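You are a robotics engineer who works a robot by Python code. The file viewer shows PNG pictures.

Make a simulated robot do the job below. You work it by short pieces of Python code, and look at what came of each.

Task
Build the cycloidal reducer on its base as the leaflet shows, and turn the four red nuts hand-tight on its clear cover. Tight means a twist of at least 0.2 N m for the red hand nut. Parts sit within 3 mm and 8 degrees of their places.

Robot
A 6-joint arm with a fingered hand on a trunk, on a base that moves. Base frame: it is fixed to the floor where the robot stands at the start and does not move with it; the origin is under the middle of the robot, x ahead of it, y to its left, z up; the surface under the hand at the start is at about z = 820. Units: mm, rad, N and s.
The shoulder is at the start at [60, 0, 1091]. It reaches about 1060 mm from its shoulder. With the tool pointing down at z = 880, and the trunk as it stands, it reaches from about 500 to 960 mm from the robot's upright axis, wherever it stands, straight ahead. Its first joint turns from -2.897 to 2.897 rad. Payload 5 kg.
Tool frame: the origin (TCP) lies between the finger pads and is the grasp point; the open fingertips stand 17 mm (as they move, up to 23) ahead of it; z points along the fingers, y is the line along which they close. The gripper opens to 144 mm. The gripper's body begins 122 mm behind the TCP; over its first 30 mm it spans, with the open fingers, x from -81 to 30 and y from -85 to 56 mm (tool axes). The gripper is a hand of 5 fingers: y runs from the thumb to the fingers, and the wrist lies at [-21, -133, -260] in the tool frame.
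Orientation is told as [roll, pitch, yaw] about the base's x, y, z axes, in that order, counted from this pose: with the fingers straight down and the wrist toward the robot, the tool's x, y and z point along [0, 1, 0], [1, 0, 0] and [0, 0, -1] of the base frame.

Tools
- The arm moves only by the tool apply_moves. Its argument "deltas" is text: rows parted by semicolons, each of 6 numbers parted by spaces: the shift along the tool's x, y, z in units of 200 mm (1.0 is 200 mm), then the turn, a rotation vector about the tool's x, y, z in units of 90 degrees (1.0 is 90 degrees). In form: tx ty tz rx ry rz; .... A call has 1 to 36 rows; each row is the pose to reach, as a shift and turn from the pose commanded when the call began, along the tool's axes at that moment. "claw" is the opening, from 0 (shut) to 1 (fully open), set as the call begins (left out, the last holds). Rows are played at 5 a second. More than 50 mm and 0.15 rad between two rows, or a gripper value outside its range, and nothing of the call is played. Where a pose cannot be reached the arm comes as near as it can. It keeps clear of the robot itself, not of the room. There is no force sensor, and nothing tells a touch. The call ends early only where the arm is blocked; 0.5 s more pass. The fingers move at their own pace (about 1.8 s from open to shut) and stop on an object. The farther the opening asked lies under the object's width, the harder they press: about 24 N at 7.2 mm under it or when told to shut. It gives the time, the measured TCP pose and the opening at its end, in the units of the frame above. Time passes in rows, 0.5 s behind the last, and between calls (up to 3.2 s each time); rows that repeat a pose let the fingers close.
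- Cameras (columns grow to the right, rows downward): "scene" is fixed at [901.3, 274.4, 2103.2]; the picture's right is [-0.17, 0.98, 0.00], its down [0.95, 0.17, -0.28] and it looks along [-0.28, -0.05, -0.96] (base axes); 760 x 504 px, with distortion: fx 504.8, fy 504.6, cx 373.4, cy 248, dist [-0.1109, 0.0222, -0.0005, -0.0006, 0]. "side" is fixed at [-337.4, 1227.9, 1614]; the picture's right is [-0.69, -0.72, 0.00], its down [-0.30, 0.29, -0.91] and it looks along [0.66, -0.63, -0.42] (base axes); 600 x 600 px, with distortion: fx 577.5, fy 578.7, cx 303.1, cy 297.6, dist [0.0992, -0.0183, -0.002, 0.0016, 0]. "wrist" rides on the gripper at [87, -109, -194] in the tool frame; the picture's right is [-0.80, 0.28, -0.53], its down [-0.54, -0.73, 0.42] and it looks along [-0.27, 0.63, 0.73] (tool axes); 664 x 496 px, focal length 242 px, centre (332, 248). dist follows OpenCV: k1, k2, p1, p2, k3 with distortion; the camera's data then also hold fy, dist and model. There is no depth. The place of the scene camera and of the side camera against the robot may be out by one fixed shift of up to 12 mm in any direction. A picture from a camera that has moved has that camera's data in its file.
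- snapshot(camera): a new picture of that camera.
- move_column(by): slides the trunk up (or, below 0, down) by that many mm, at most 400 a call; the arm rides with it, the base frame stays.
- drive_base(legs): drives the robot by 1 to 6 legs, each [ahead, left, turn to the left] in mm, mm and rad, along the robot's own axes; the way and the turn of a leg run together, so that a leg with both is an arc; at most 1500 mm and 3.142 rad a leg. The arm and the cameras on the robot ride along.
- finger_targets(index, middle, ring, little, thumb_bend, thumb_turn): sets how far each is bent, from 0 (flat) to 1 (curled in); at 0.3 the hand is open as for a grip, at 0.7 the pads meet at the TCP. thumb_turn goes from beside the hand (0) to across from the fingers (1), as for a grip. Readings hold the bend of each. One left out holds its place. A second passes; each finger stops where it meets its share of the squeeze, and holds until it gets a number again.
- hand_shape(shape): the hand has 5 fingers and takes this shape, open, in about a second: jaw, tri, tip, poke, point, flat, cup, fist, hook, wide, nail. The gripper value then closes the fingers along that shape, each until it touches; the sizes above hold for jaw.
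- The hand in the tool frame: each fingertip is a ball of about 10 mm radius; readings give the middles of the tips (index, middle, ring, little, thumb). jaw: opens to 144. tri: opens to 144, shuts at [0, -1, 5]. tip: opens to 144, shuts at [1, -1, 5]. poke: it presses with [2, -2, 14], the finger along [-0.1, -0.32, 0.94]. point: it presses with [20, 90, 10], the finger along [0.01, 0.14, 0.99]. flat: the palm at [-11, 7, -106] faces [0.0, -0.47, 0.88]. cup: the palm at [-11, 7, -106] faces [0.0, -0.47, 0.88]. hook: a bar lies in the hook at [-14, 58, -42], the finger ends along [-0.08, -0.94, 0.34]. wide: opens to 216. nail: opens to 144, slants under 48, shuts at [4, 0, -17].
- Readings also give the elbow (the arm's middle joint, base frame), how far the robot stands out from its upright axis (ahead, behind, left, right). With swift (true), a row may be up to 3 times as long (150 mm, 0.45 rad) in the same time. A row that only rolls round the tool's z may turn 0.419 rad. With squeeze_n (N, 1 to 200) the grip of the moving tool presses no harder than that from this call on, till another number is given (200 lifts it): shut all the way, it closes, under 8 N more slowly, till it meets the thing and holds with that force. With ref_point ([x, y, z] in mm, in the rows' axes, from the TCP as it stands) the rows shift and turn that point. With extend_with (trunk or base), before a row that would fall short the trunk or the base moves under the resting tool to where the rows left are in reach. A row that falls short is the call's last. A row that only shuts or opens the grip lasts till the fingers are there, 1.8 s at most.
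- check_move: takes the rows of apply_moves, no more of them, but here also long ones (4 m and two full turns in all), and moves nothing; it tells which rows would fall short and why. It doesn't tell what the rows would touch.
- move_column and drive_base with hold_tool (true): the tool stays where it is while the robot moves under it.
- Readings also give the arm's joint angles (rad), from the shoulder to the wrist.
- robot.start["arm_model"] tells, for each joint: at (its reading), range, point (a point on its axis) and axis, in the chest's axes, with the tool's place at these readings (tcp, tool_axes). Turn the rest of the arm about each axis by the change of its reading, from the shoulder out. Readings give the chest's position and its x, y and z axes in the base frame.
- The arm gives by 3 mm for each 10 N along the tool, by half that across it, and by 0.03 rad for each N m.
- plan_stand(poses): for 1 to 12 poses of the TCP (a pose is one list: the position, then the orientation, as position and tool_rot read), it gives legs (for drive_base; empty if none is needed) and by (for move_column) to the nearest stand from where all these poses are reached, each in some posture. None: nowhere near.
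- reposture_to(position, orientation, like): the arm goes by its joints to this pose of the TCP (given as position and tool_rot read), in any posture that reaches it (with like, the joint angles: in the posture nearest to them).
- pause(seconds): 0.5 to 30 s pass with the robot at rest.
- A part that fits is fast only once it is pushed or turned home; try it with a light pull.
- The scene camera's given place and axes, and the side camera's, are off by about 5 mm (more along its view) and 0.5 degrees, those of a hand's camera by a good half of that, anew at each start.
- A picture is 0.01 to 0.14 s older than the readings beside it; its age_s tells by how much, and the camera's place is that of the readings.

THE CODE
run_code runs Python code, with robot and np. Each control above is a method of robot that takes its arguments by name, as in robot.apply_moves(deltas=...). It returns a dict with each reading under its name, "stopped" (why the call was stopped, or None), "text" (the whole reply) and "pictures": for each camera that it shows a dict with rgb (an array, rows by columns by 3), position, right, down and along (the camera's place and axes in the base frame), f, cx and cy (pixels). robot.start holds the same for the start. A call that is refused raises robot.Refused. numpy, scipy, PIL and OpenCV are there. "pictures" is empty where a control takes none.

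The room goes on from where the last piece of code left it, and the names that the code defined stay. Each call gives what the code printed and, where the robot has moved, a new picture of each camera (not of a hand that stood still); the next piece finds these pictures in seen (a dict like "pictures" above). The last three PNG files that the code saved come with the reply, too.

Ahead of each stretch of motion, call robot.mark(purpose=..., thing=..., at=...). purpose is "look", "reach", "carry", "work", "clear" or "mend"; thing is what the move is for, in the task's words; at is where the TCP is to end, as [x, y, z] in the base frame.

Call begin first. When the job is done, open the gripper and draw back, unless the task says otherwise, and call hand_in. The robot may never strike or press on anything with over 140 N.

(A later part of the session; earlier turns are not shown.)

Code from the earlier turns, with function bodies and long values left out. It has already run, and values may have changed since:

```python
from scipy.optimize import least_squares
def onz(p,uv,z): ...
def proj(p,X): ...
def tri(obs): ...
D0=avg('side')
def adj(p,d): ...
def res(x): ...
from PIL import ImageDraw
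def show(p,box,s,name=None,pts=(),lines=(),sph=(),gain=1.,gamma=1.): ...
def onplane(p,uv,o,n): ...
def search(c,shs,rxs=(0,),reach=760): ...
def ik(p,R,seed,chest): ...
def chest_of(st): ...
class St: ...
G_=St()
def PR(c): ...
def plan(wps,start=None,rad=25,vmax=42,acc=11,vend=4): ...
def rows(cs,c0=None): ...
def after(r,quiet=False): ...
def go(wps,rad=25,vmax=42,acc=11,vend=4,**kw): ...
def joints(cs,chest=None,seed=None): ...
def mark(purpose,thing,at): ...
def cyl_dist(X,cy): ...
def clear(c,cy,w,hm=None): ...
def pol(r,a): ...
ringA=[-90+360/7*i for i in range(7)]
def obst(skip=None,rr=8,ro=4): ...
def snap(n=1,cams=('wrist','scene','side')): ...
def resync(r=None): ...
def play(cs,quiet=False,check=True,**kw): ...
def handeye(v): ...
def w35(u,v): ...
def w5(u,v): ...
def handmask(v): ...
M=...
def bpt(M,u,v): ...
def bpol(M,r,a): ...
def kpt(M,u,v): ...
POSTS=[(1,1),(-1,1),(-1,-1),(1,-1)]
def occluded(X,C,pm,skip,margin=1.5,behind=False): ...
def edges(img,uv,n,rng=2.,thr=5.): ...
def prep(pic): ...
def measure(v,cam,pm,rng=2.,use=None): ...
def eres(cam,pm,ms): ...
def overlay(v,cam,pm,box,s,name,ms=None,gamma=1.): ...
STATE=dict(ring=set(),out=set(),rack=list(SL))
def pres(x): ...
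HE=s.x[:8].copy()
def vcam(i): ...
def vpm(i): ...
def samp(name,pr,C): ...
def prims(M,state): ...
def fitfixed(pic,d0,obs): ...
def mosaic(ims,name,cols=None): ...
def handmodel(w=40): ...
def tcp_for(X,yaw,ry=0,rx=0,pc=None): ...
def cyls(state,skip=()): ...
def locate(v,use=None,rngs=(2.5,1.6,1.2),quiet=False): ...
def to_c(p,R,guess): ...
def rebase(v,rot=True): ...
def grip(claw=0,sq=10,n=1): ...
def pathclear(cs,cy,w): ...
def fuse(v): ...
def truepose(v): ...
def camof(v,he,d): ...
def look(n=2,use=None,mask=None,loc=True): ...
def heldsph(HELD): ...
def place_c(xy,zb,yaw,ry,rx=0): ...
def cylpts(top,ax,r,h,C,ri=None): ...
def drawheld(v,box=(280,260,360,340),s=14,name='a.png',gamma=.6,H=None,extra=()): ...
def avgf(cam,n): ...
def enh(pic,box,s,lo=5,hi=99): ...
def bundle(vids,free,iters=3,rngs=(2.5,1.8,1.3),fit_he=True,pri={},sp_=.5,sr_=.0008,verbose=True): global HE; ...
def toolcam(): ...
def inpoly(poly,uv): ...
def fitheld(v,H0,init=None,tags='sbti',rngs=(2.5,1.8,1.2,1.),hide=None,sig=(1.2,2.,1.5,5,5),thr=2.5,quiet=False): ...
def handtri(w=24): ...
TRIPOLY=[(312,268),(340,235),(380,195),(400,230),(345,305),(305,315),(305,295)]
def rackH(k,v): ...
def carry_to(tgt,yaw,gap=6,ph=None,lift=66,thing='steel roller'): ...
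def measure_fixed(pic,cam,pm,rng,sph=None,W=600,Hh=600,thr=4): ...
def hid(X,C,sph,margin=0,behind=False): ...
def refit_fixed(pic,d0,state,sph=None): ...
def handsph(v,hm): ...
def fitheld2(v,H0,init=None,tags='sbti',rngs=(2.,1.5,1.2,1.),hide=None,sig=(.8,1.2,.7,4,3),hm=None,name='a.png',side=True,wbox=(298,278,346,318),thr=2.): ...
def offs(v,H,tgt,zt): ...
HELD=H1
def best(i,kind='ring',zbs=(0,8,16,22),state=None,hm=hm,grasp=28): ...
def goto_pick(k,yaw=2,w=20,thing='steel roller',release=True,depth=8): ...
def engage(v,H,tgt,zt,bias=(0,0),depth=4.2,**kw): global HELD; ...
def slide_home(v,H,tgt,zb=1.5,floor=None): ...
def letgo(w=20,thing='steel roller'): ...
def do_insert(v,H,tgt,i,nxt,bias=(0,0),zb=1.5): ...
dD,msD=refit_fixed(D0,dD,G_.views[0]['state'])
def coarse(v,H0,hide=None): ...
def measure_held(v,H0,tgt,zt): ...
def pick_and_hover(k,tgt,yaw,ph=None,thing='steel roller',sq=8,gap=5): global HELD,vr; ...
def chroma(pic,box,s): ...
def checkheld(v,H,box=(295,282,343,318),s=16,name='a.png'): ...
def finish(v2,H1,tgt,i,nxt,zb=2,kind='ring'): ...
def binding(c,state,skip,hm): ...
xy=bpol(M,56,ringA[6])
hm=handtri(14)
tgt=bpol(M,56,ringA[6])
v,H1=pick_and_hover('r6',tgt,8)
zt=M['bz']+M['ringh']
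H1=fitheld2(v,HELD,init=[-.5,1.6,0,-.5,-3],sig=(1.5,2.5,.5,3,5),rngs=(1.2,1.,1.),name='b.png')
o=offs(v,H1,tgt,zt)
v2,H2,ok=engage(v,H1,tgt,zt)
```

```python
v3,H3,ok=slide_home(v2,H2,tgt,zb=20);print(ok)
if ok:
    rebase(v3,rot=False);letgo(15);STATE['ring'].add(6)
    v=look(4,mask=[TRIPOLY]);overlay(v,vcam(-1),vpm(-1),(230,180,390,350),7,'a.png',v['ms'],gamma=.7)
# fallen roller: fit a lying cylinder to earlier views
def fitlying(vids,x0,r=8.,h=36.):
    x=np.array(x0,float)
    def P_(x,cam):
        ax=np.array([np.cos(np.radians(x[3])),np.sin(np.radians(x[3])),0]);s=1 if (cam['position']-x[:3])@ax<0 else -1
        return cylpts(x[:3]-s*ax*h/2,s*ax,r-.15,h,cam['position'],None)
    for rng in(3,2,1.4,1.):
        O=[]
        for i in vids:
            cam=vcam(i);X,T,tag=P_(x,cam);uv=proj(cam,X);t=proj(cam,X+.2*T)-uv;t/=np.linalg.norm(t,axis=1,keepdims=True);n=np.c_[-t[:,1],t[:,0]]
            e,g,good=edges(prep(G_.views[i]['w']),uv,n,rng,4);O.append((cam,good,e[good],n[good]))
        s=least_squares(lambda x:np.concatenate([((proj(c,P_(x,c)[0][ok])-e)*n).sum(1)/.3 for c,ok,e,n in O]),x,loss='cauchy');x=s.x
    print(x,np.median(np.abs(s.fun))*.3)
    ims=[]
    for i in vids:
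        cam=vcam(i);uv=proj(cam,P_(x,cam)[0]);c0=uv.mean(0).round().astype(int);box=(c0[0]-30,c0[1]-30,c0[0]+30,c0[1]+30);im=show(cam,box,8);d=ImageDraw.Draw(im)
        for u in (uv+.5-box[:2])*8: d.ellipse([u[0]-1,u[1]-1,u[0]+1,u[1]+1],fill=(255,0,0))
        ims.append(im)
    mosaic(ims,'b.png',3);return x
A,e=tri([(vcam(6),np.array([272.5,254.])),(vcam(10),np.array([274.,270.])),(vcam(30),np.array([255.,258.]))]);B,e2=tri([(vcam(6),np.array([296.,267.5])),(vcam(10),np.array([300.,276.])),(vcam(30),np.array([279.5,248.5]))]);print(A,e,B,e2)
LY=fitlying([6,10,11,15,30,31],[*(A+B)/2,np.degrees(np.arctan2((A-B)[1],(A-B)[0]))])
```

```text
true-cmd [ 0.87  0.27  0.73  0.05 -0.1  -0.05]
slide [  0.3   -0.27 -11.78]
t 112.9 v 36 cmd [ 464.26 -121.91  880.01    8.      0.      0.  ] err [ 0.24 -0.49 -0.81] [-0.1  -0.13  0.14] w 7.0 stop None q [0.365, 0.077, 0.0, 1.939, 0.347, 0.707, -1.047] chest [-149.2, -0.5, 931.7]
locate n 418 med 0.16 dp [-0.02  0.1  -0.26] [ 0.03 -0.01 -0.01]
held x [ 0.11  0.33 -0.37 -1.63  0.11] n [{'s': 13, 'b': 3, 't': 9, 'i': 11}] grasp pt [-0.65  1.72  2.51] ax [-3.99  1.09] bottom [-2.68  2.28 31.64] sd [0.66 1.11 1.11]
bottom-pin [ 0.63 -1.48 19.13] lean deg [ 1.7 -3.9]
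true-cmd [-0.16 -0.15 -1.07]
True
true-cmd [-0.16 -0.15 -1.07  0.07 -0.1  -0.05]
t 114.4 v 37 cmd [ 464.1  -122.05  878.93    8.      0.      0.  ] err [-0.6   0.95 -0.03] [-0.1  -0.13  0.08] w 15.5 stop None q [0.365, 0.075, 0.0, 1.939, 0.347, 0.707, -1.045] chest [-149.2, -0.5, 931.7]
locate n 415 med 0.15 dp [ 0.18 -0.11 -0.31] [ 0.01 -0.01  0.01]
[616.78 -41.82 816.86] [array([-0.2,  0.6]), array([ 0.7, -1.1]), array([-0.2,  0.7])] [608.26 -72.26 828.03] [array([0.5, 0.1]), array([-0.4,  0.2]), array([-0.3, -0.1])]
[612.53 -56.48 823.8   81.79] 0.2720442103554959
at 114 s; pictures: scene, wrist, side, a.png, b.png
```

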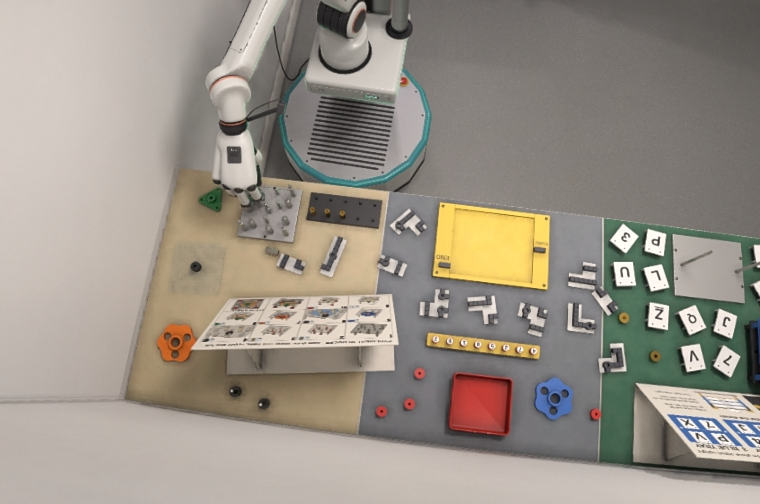

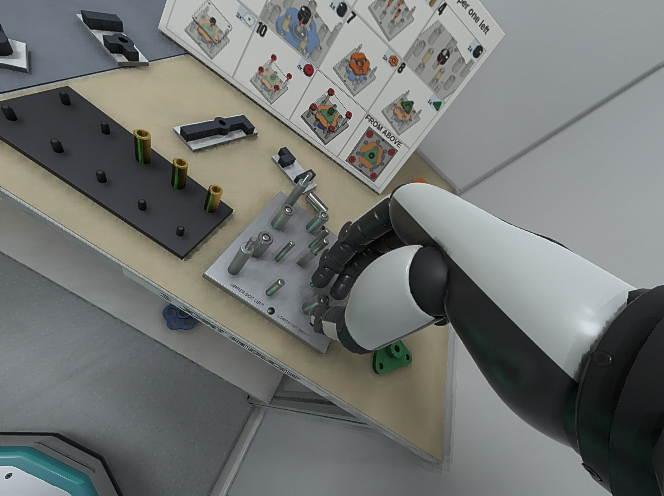

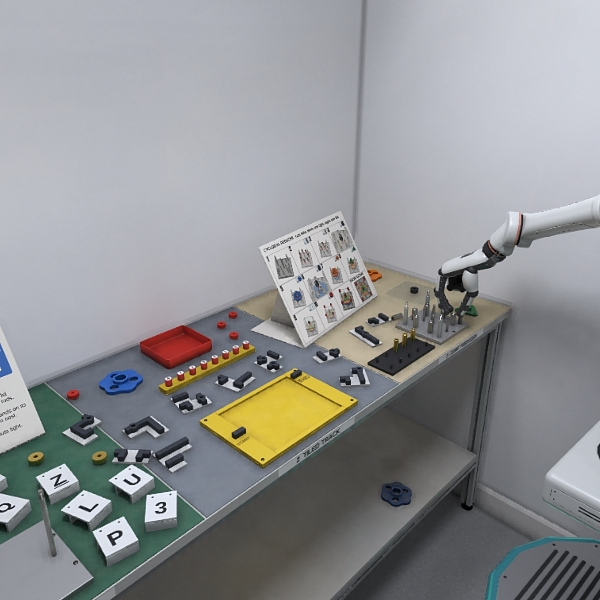

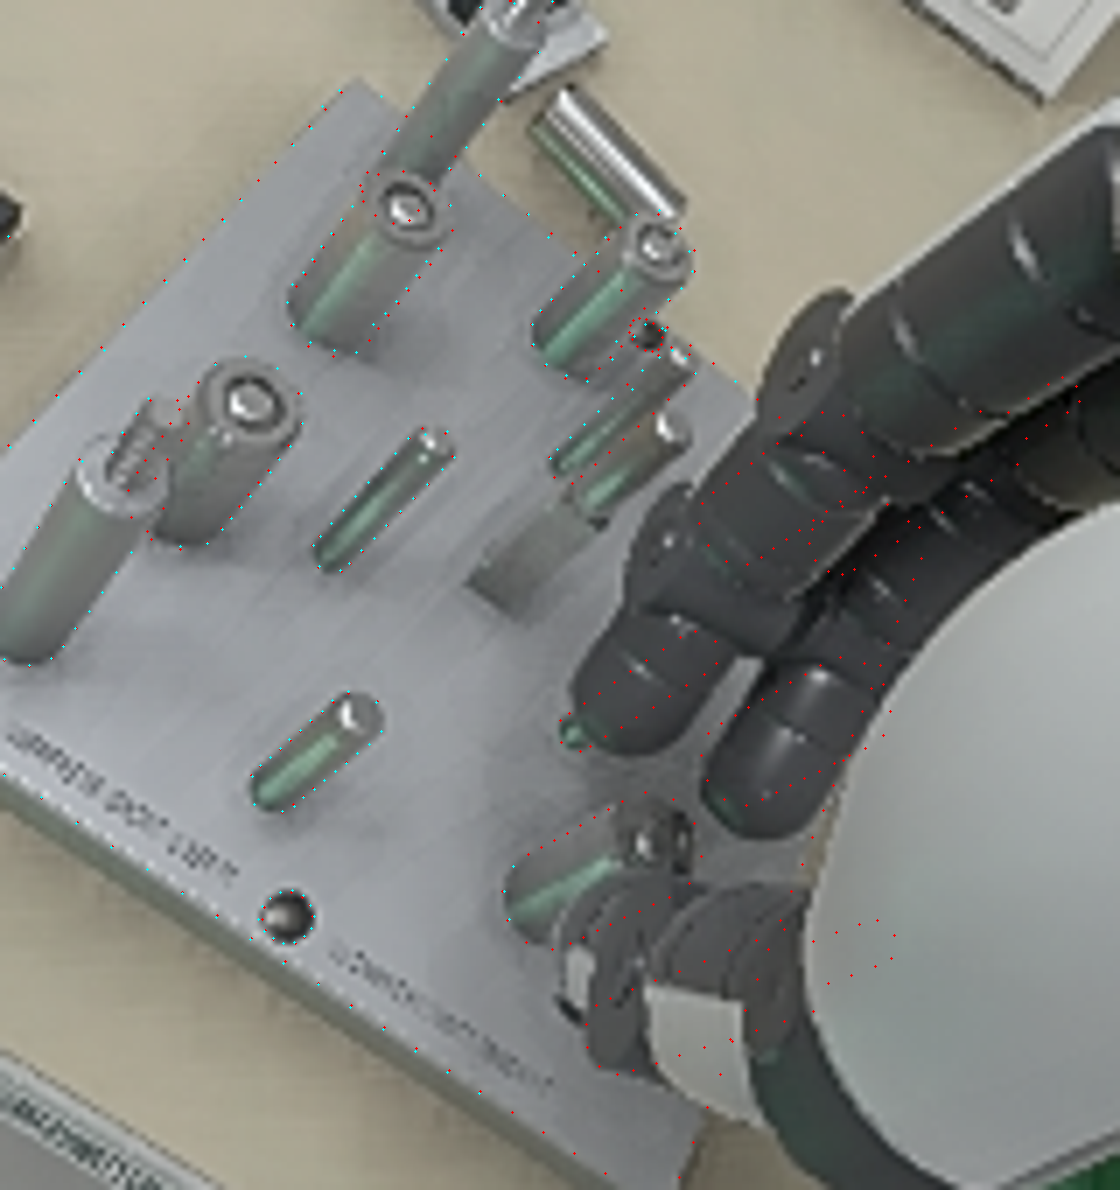

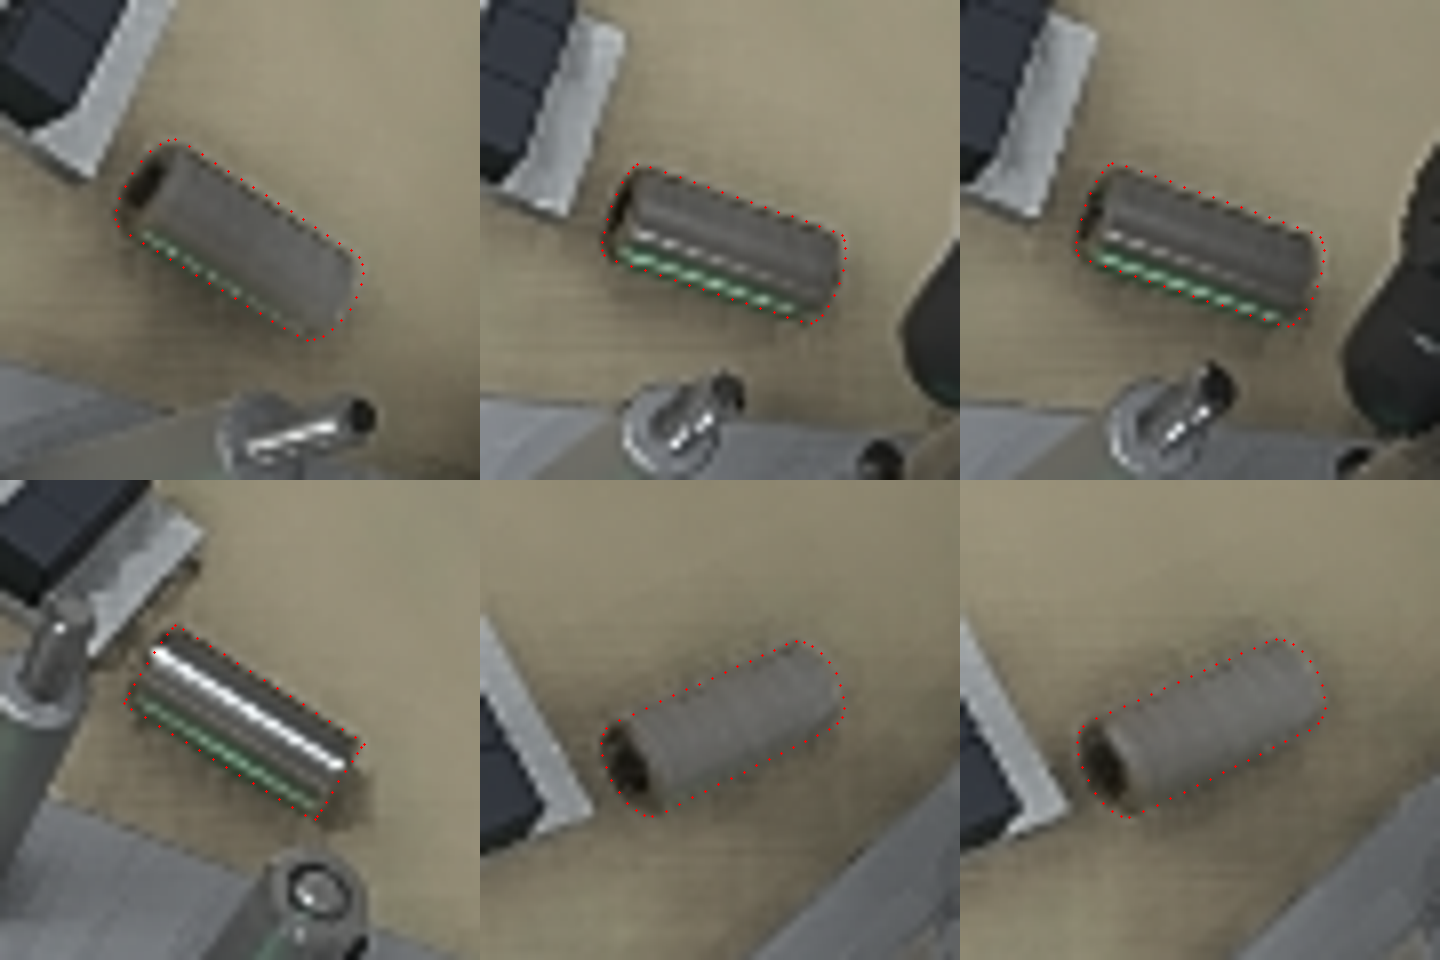

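```python
for i in range(3,len(G_.views)):
    if i in(6,7,9,11,12,16,17,21,22,30,31): locate(G_.views[i],rngs=(1.6,1.2),quiet=True)
LY=fitlying([6,10,11,15,30,31],LY)
def baselines(zs):
    o=[]
    for z in zs:
        o.append(([np.r_[bpt(M,a*M['bh'],b*M['bh']),z] for a,b in POSTS+POSTS[:1]],(255,0,255) if z==zs[0] else (0,255,255)))
    return o
a=show(vcam(5),(185,400,245,470),11,lines=baselines([M['bz'],820,816]));b=show(vcam(30),(245,280,305,350),11,lines=baselines([M['bz'],820,816]))
mosaic([a,b],'a.png')
a=show(vcam(1),(155,225,215,275),12,lines=baselines([M['bz'],820,816]));b=show(adj(D0,dD),(420,320,480,355),12,lines=baselines([M['bz'],820,816]))
mosaic([a,b],'c.png')
```

```text
[612.57 -56.48 823.87  81.83] 0.28353722215748534
at 114 s; pictures: b.png, a.png, c.png
```

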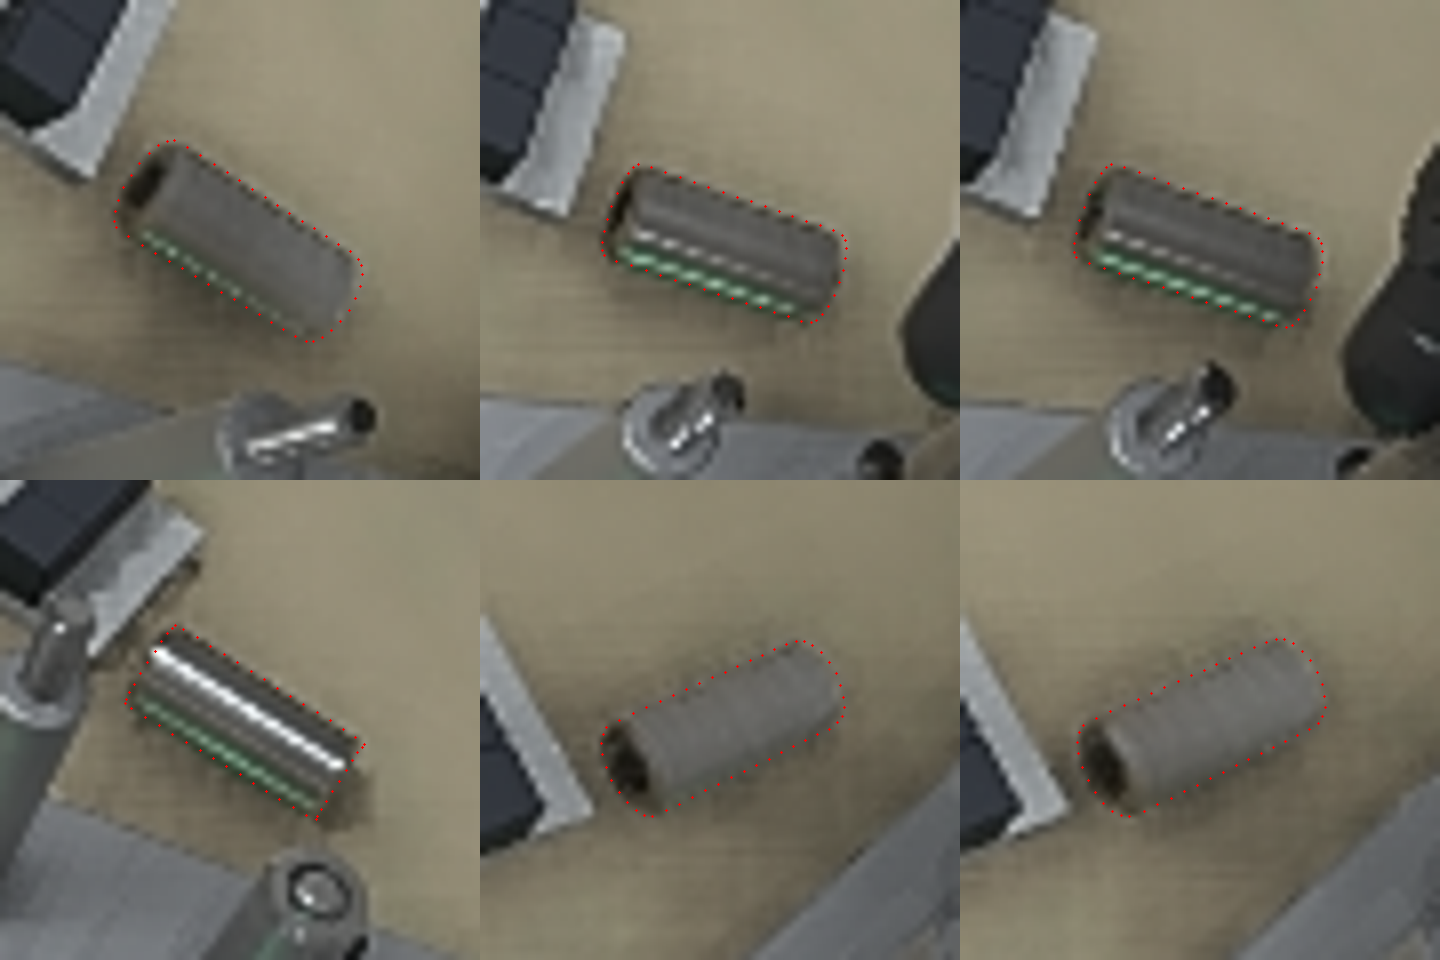

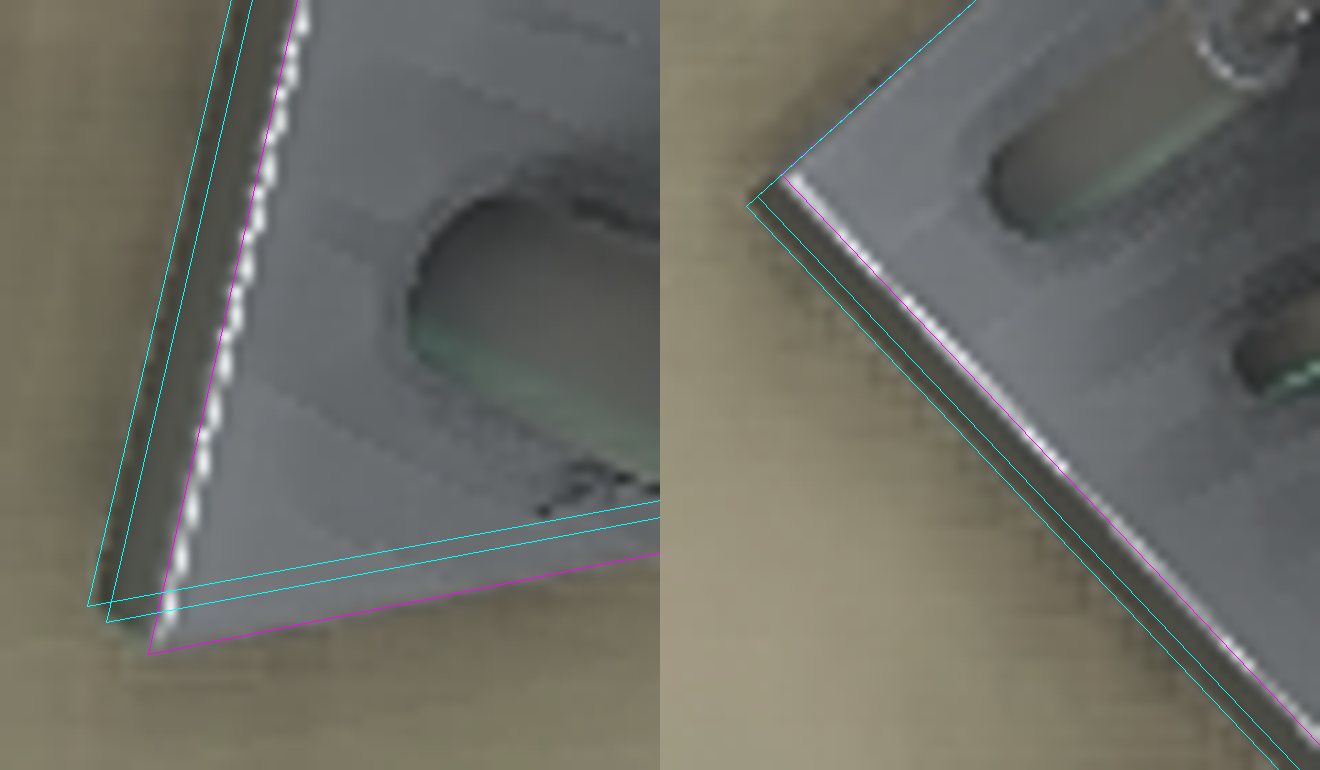

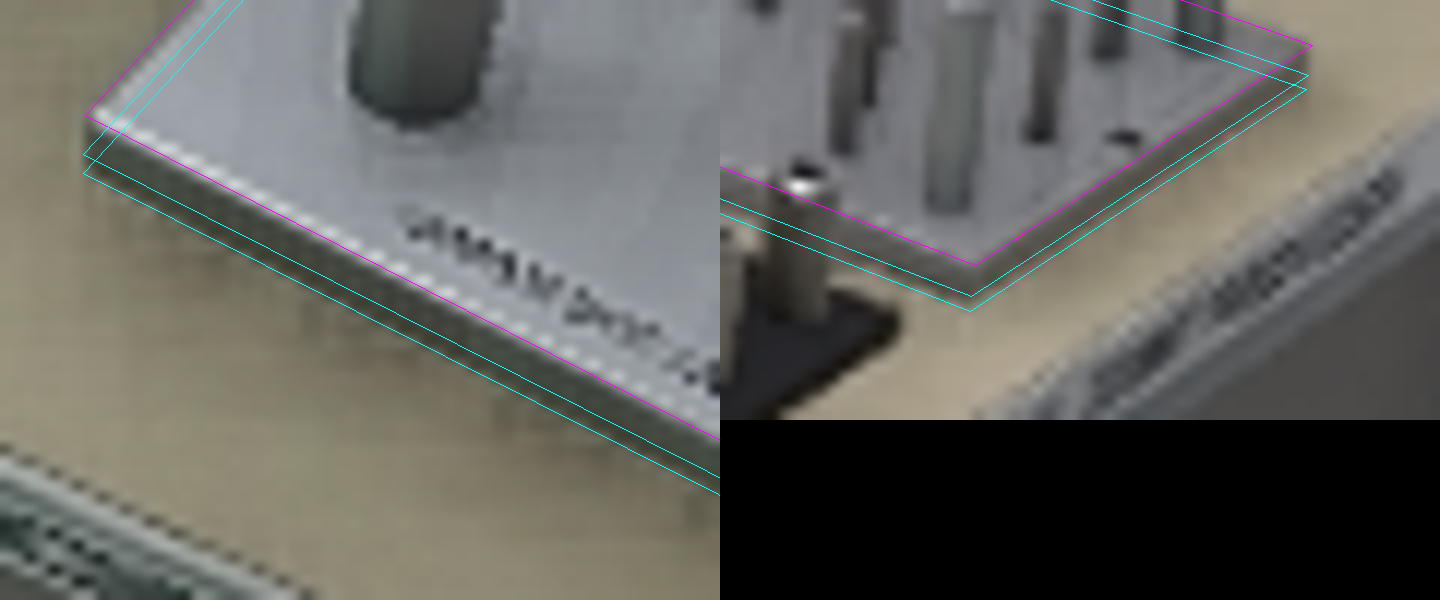

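```python
TZ=818.
ims=[]
for i in(15,35,len(G_.views)-1,10,5,6):
    u=G_.views[i];p,R=truepose(u);cam=adj(u['d'],dD);ft=np.array(u['st']['fingertips']);c0=proj(cam,p).round().astype(int)
    L=[]
    for t in ft[[0,4]]:
        s=np.sign(t[1])
        for z in(15,20,25): L.append([p+R@np.array([t[0],t[1]-6*s,z]),p+R@np.array([t[0],t[1]+10*s,z])])
    ims.append(show(cam,(c0[0]-19,c0[1]-17,c0[0]+19,c0[1]+15),14,sph=[(p+R@ft[0],9),(p+R@ft[4],10)],lines=L,gamma=.6))
mosaic(ims,'a.png',3)
```

```text
at 114 s; pictures: a.png
```

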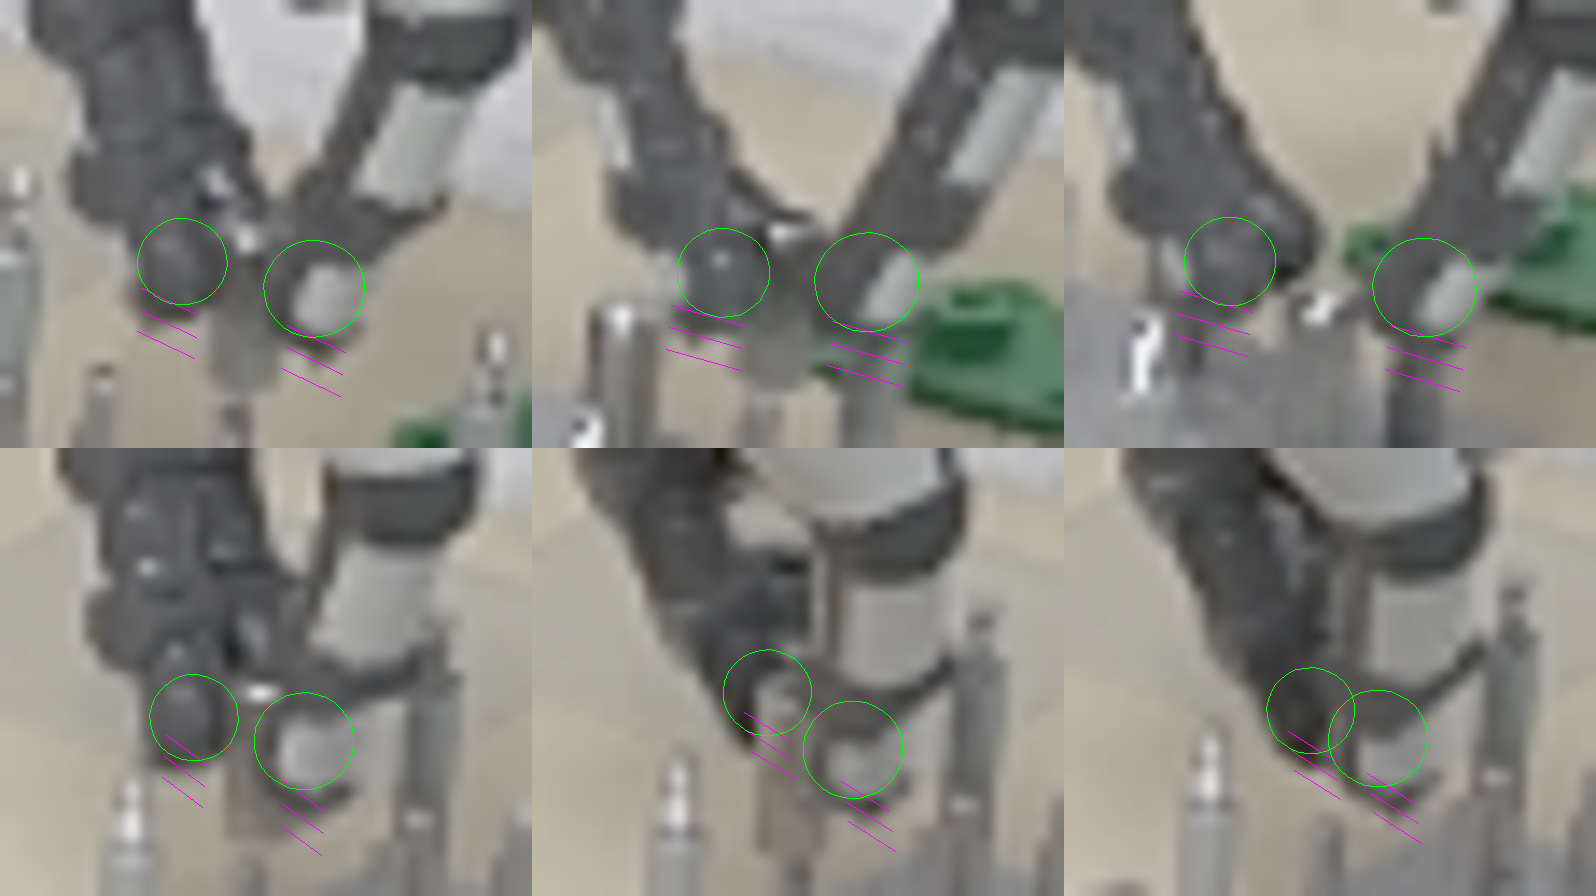

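```python
ly=[]
for i in(6,10,11,15,30,31):
    c=vcam(i);ly.append(onz(c,proj(c,LY[:3]),826.))
LY[:3]=np.mean(ly,0);print(LY,np.std(ly,0))
c=vcam(10)
print('tile',[onz(c,u,821.) for u in[(267.8,268.8),(275.5,246.5),(222,223),(210,245)]])
print('block',[onz(c,u,831.) for u in[(253,258),(262,261),(269,236.5),(261,234)]])
# table's front edge
c=vcam(15);print('edge',[onz(c,u,TZ) for u in[(0,383.5),(200,405),(428,429)]])
path=[[610,-64,860,-23,0,0],[600,-66,960,-15,0,0],[540,-72,985,20,-35,0],[470,-78,975,55,-70,0],[453,-80,950,75,-90,0],[453,-80,880,75,-90,0],[453,-80,880,90,-90,0],[453,-80,880,60,-90,0]]
print(joints(path))
print(robot.check_move(deltas=rows([G_.c+[0,0,60,0,0,0]]+path))['text'])
show(vcam(10),(195,205,325,305),10,'a.png')
```

```text
[611.71 -55.51 826.    81.83] [0.44 0.41 0.  ]
tile [array([613.31, -31.47, 821.  ]), array([647.19, -38.9 , 821.  ]), array([661.86,  30.9 , 821.  ]), array([629.01,  38.29, 821.  ])]
block [array([619.03,  -9.29, 831.  ]), array([617.52, -20.36, 831.  ]), array([653.74, -25.82, 831.  ]), array([654.39, -15.24, 831.  ])]
edge [array([397.26,  56.24, 818.  ]), array([403.13, -73.03, 818.  ]), array([ 417.21, -370.6 ,  818.  ])]
[[ 0.06  0.4   0.    1.56 -0.55  0.69  0.42  0.  ]
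 [ 0.09  0.31  0.    1.44 -0.38  0.88  0.01  0.  ]
 [-0.01  0.04  0.    1.8  -0.65  0.6  -0.36  0.  ]
 [ 0.18 -0.31  0.    2.47 -0.54 -0.44 -0.69  0.  ]
 [ 0.5  -0.03  0.    2.57 -0.57 -1.43 -0.67  0.  ]
 [ 0.5   0.2   0.    2.57 -0.44 -1.6  -0.81  0.  ]
 [ 0.65  0.31  0.    2.4  -0.78 -1.75 -0.61  0.  ]
 [ 0.26  0.14  0.    2.67  0.04 -1.5  -1.01  0.  ]]
would fall short: row 5, 6, 7, 8, 9 (row 5: the arm can't take that pose from this posture; short by 30.0 mm and 0.349 rad; the last pose is in reach with the trunk moved by 150.0 mm; with extend_with the robot looks for a place from which the rows are in reach)
fingertips at the last pose, as now bent (base frame): [[465.0, -67.0, 867.0], [466.0, -67.0, 892.0], [378.0, -48.0, 915.0], [369.0, -45.0, 932.0], [446.0, -98.0, 880.0]]
at 114 s; pictures: scene, wrist, side, a.png
```

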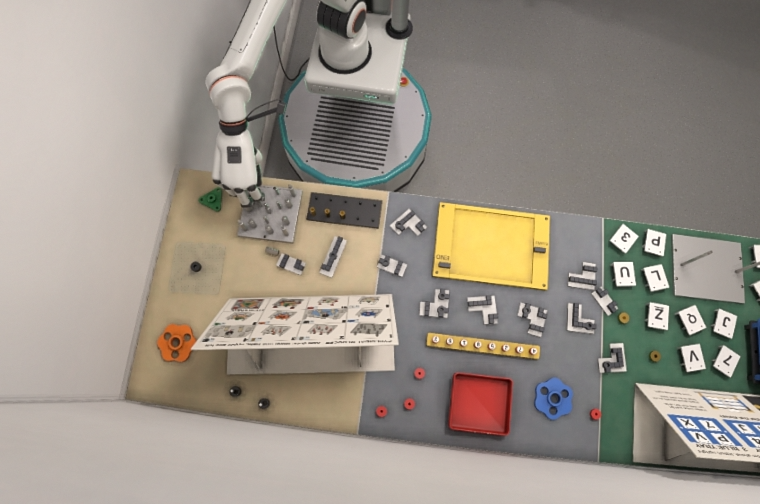

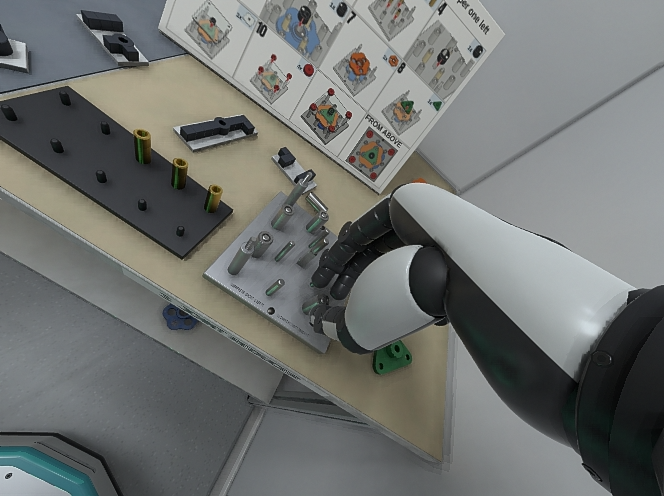

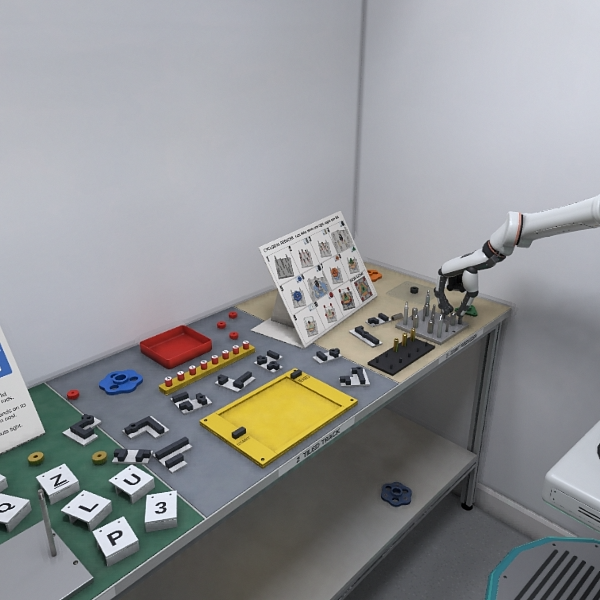

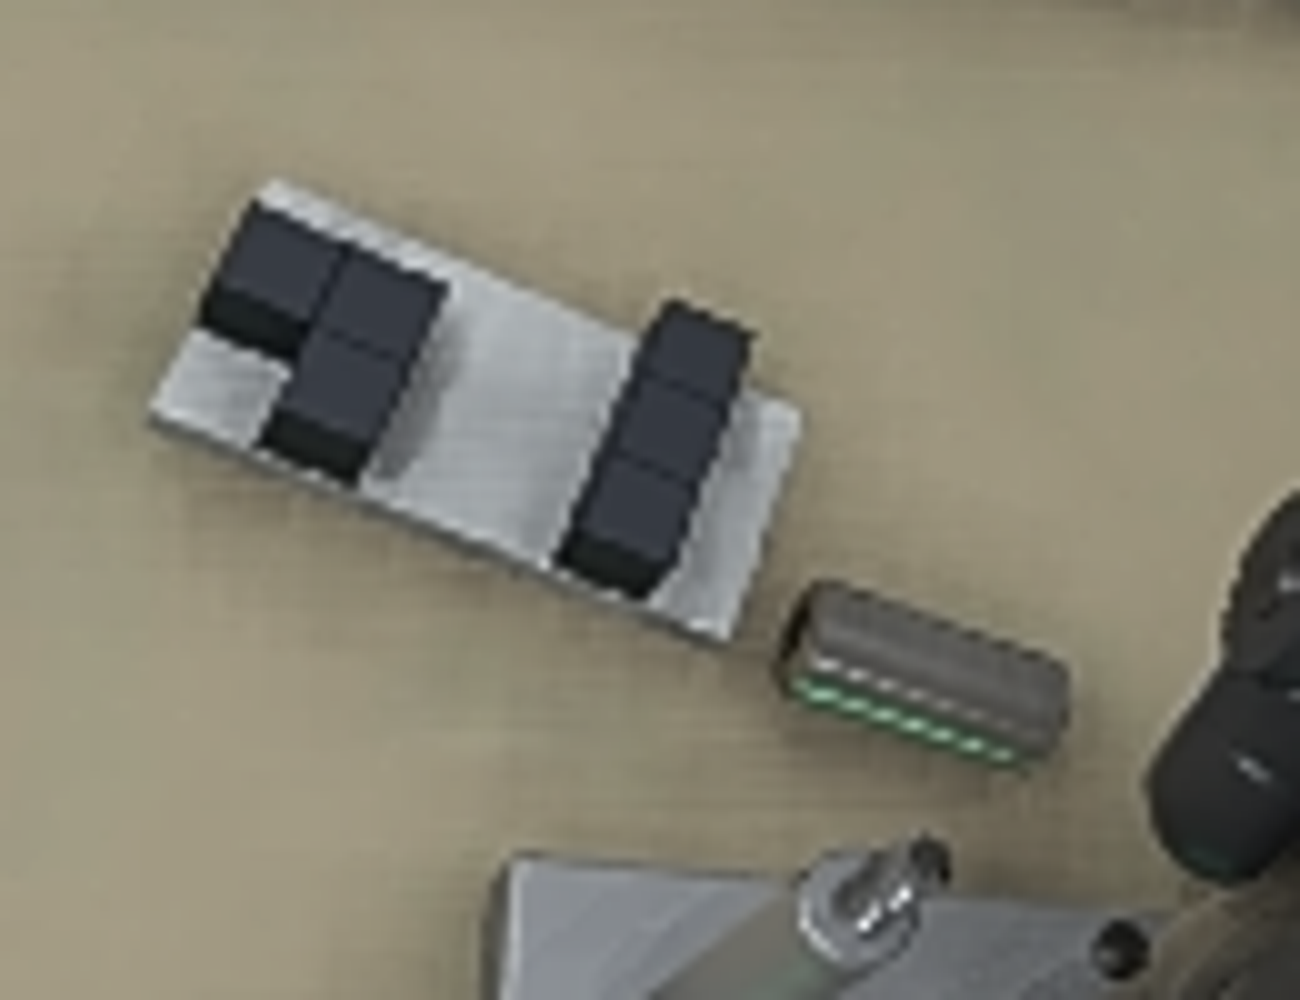

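```python
v=G_.views[-1];rebase(v,rot=False);c=G_.c.copy()
mark('mend','steel roller',[611,-63,830])
cs=plan([np.r_[c[:2],932,c[3:]],[620,-66,935,-18,0,0]],rad=16,vmax=38,acc=9);print(np.round([clear(q,cyls(STATE),0,handtri(15)) for q in cs]))
play(cs)
r=robot.hand_shape(shape='nail');after(r);print(r['fingertips'])
cs=plan([[625,-68,905,-18,0,0]],vmax=4,acc=3,vend=3)
play(cs,claw=26/144);print(G_.st['fingertips'],G_.st['bend'])
v=look(4,mask=[[(300,250),(400,190),(420,300),(300,330)]])
def sideviews(v,name='a.png',box=(-25,-35,25,20),s=14,zs=(0,5,10)):
    p,R=truepose(v);ft=np.array(v['st']['fingertips']);ims=[]
    for cam,k in((adj(v['d'],dD),1),(camof(v,HE,v['dp']),2)):
        c0=proj(cam,p+R@(ft[0]+ft[4])/2).round().astype(int);L=[]
        for t in ft[[0,4]]:
            sg=np.sign(t[1])
            for z in zs: L.append([p+R@np.array([t[0],t[1]-12*sg,z]),p+R@np.array([t[0],t[1]+6*sg,z])])
        ims.append(show(cam,(c0[0]+box[0]*k,c0[1]+box[1]*k,c0[0]+box[2]*k,c0[1]+box[3]*k),s/k,sph=[(p+R@ft[0],9),(p+R@ft[4],10)],lines=L,gamma=.6))
    mosaic(ims,name)
sideviews(v,zs=(-5,0,5))
```

```text
true-cmd [-0.01  0.03  0.72  0.05 -0.1  -0.09]
[ 6.  9. 15. 23. 29. 29. 28. 35. 44. 41. 43. 46.]
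t 117.3 v 38 cmd [620. -66. 935. -18.   0.   0.] err [-1.1  0.5 -1.8] [-0.04  0.07 -0.11] w 15.6 stop None q [0.079, 0.379, 0.0, 1.408, -0.438, 0.855, 0.129] chest [-148.7, -0.3, 931.7]
t 118.2 v 38 cmd [620. -66. 935. -18.   0.   0.] err [-1.1  0.4 -1.6] [-0.13 -0.02  0.07] w 139.9 stop None q [0.079, 0.377, 0.0, 1.412, -0.438, 0.852, 0.129] chest [-148.7, -0.3, 931.7]
[[0.8, 77.6, 5.5], [-11.9, -6.5, -62.9], [-35.2, -9.9, -78.9], [-52.0, -12.5, -88.3], [-0.2, -81.7, 3.2]]
t 120.3 v 38 cmd [625. -68. 905. -18.   0.   0.] err [-0.4 -1.1 -0.3] [-0.02 -0.05  0.07] w 30.7 stop None q [0.082, 0.407, 0.0, 1.44, -0.429, 0.782, 0.164] chest [-148.7, -0.3, 931.7]
[[3.0, 22.9, -15.2], [-13.2, -6.2, -66.8], [-35.2, -9.9, -78.9], [-52.0, -12.5, -88.3], [3.4, -26.2, -17.3]] [0.72, 0.93, 0.95, 0.96, 0.48, 1.0]
locate n 328 med 0.19 dp [0.51 0.96 0.11] [ 0.02  0.   -0.02]
at 120 s; pictures: scene, wrist, side, a.png
```

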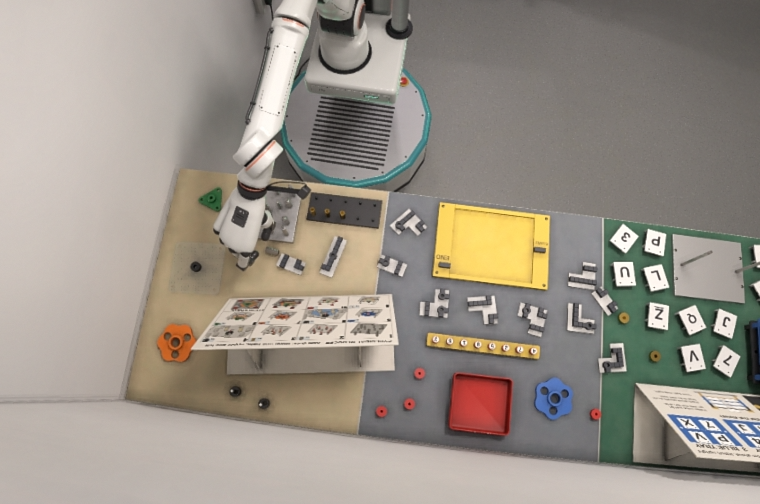

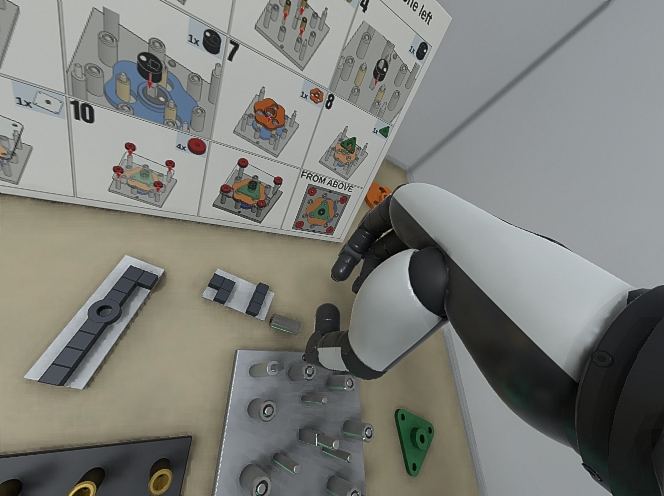

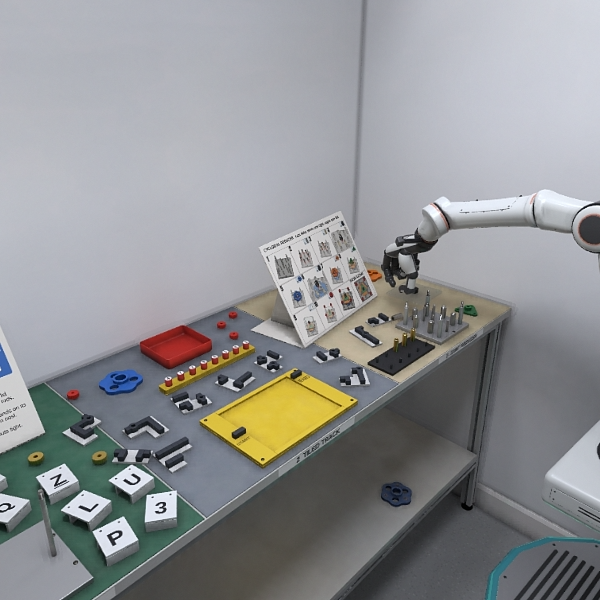

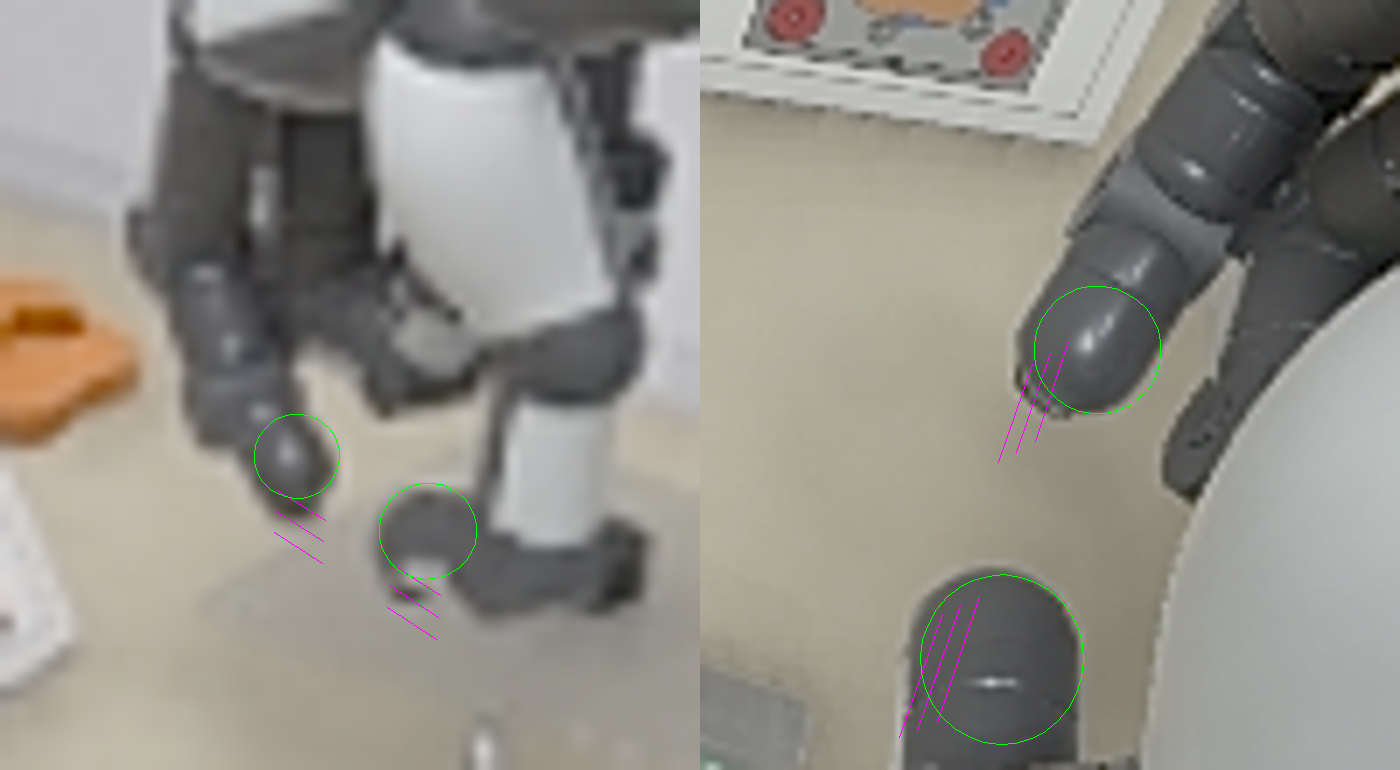

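```python
vn=v;p,R=truepose(v);ft=np.array(v['st']['fingertips']);cd=adj(v['d'],dD);c0=proj(cd,p+R@(ft[0]+ft[4])/2).round().astype(int)
sd_=lambda u,w:np.array([c0[0]-25+u/14-.5,c0[1]-35+w/14-.5])
for k,uv,xx in[('tDIP',(555,560),3),('tDIPlow',(560,603),3),('tMCP',(565,350),5),('tnail',(405,597),3),('inail',(288,517),3),('iDIP',(235,400),5),('iPIP',(190,250),8),('mlow',(385,410),-13)]:
    print(k,(onplane(cd,sd_(*uv),p+R[:,0]*xx,R[:,0])-p)@R)
rebase(v,rot=False)
play(plan([[634,-61,895,-10,0,0]],vmax=4,acc=3,vend=3),claw=62/144);print(G_.st['fingertips'],G_.st['bend'])
v=look(4,mask=[[(300,250),(400,190),(420,300),(300,330)]]);sideviews(v,zs=(10,15,20),box=(-28,-35,28,20),s=13)
```

```text
tDIP [  3.   -69.23 -27.87]
tDIPlow [  3.   -72.09 -19.44]
tMCP [  5.   -69.16 -74.42]
tnail [  3.   -19.46   0.6 ]
inail [ 3.   24.54 -0.36]
iDIP [  5.    44.28 -20.47]
iPIP [  8.    60.55 -49.88]
mlow [-13.    14.79 -26.02]
true-cmd [ 0.05  0.36  0.54 -0.03  0.02 -0.03]
t 123.2 v 39 cmd [634. -61. 895. -10.   0.   0.] err [ 0.6  0.4 -0.8] [-0.04  0.12  0.15] w 62.1 stop None q [0.101, 0.44, 0.0, 1.419, -0.269, 0.744, -0.073] chest [-147.9, -1.0, 930.5]
[[-0.5, 41.1, -3.2], [-13.0, -5.0, -67.3], [-35.2, -9.4, -77.9], [-50.5, -12.1, -88.2], [-0.3, -41.6, -4.6]] [0.56, 0.93, 0.95, 0.96, 0.48, 1.0]
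locate n 339 med 0.19 dp [ 0.06 -0.62  0.25] [-0.   -0.01 -0.03]
at 123 s; pictures: scene, wrist, side, a.png
```

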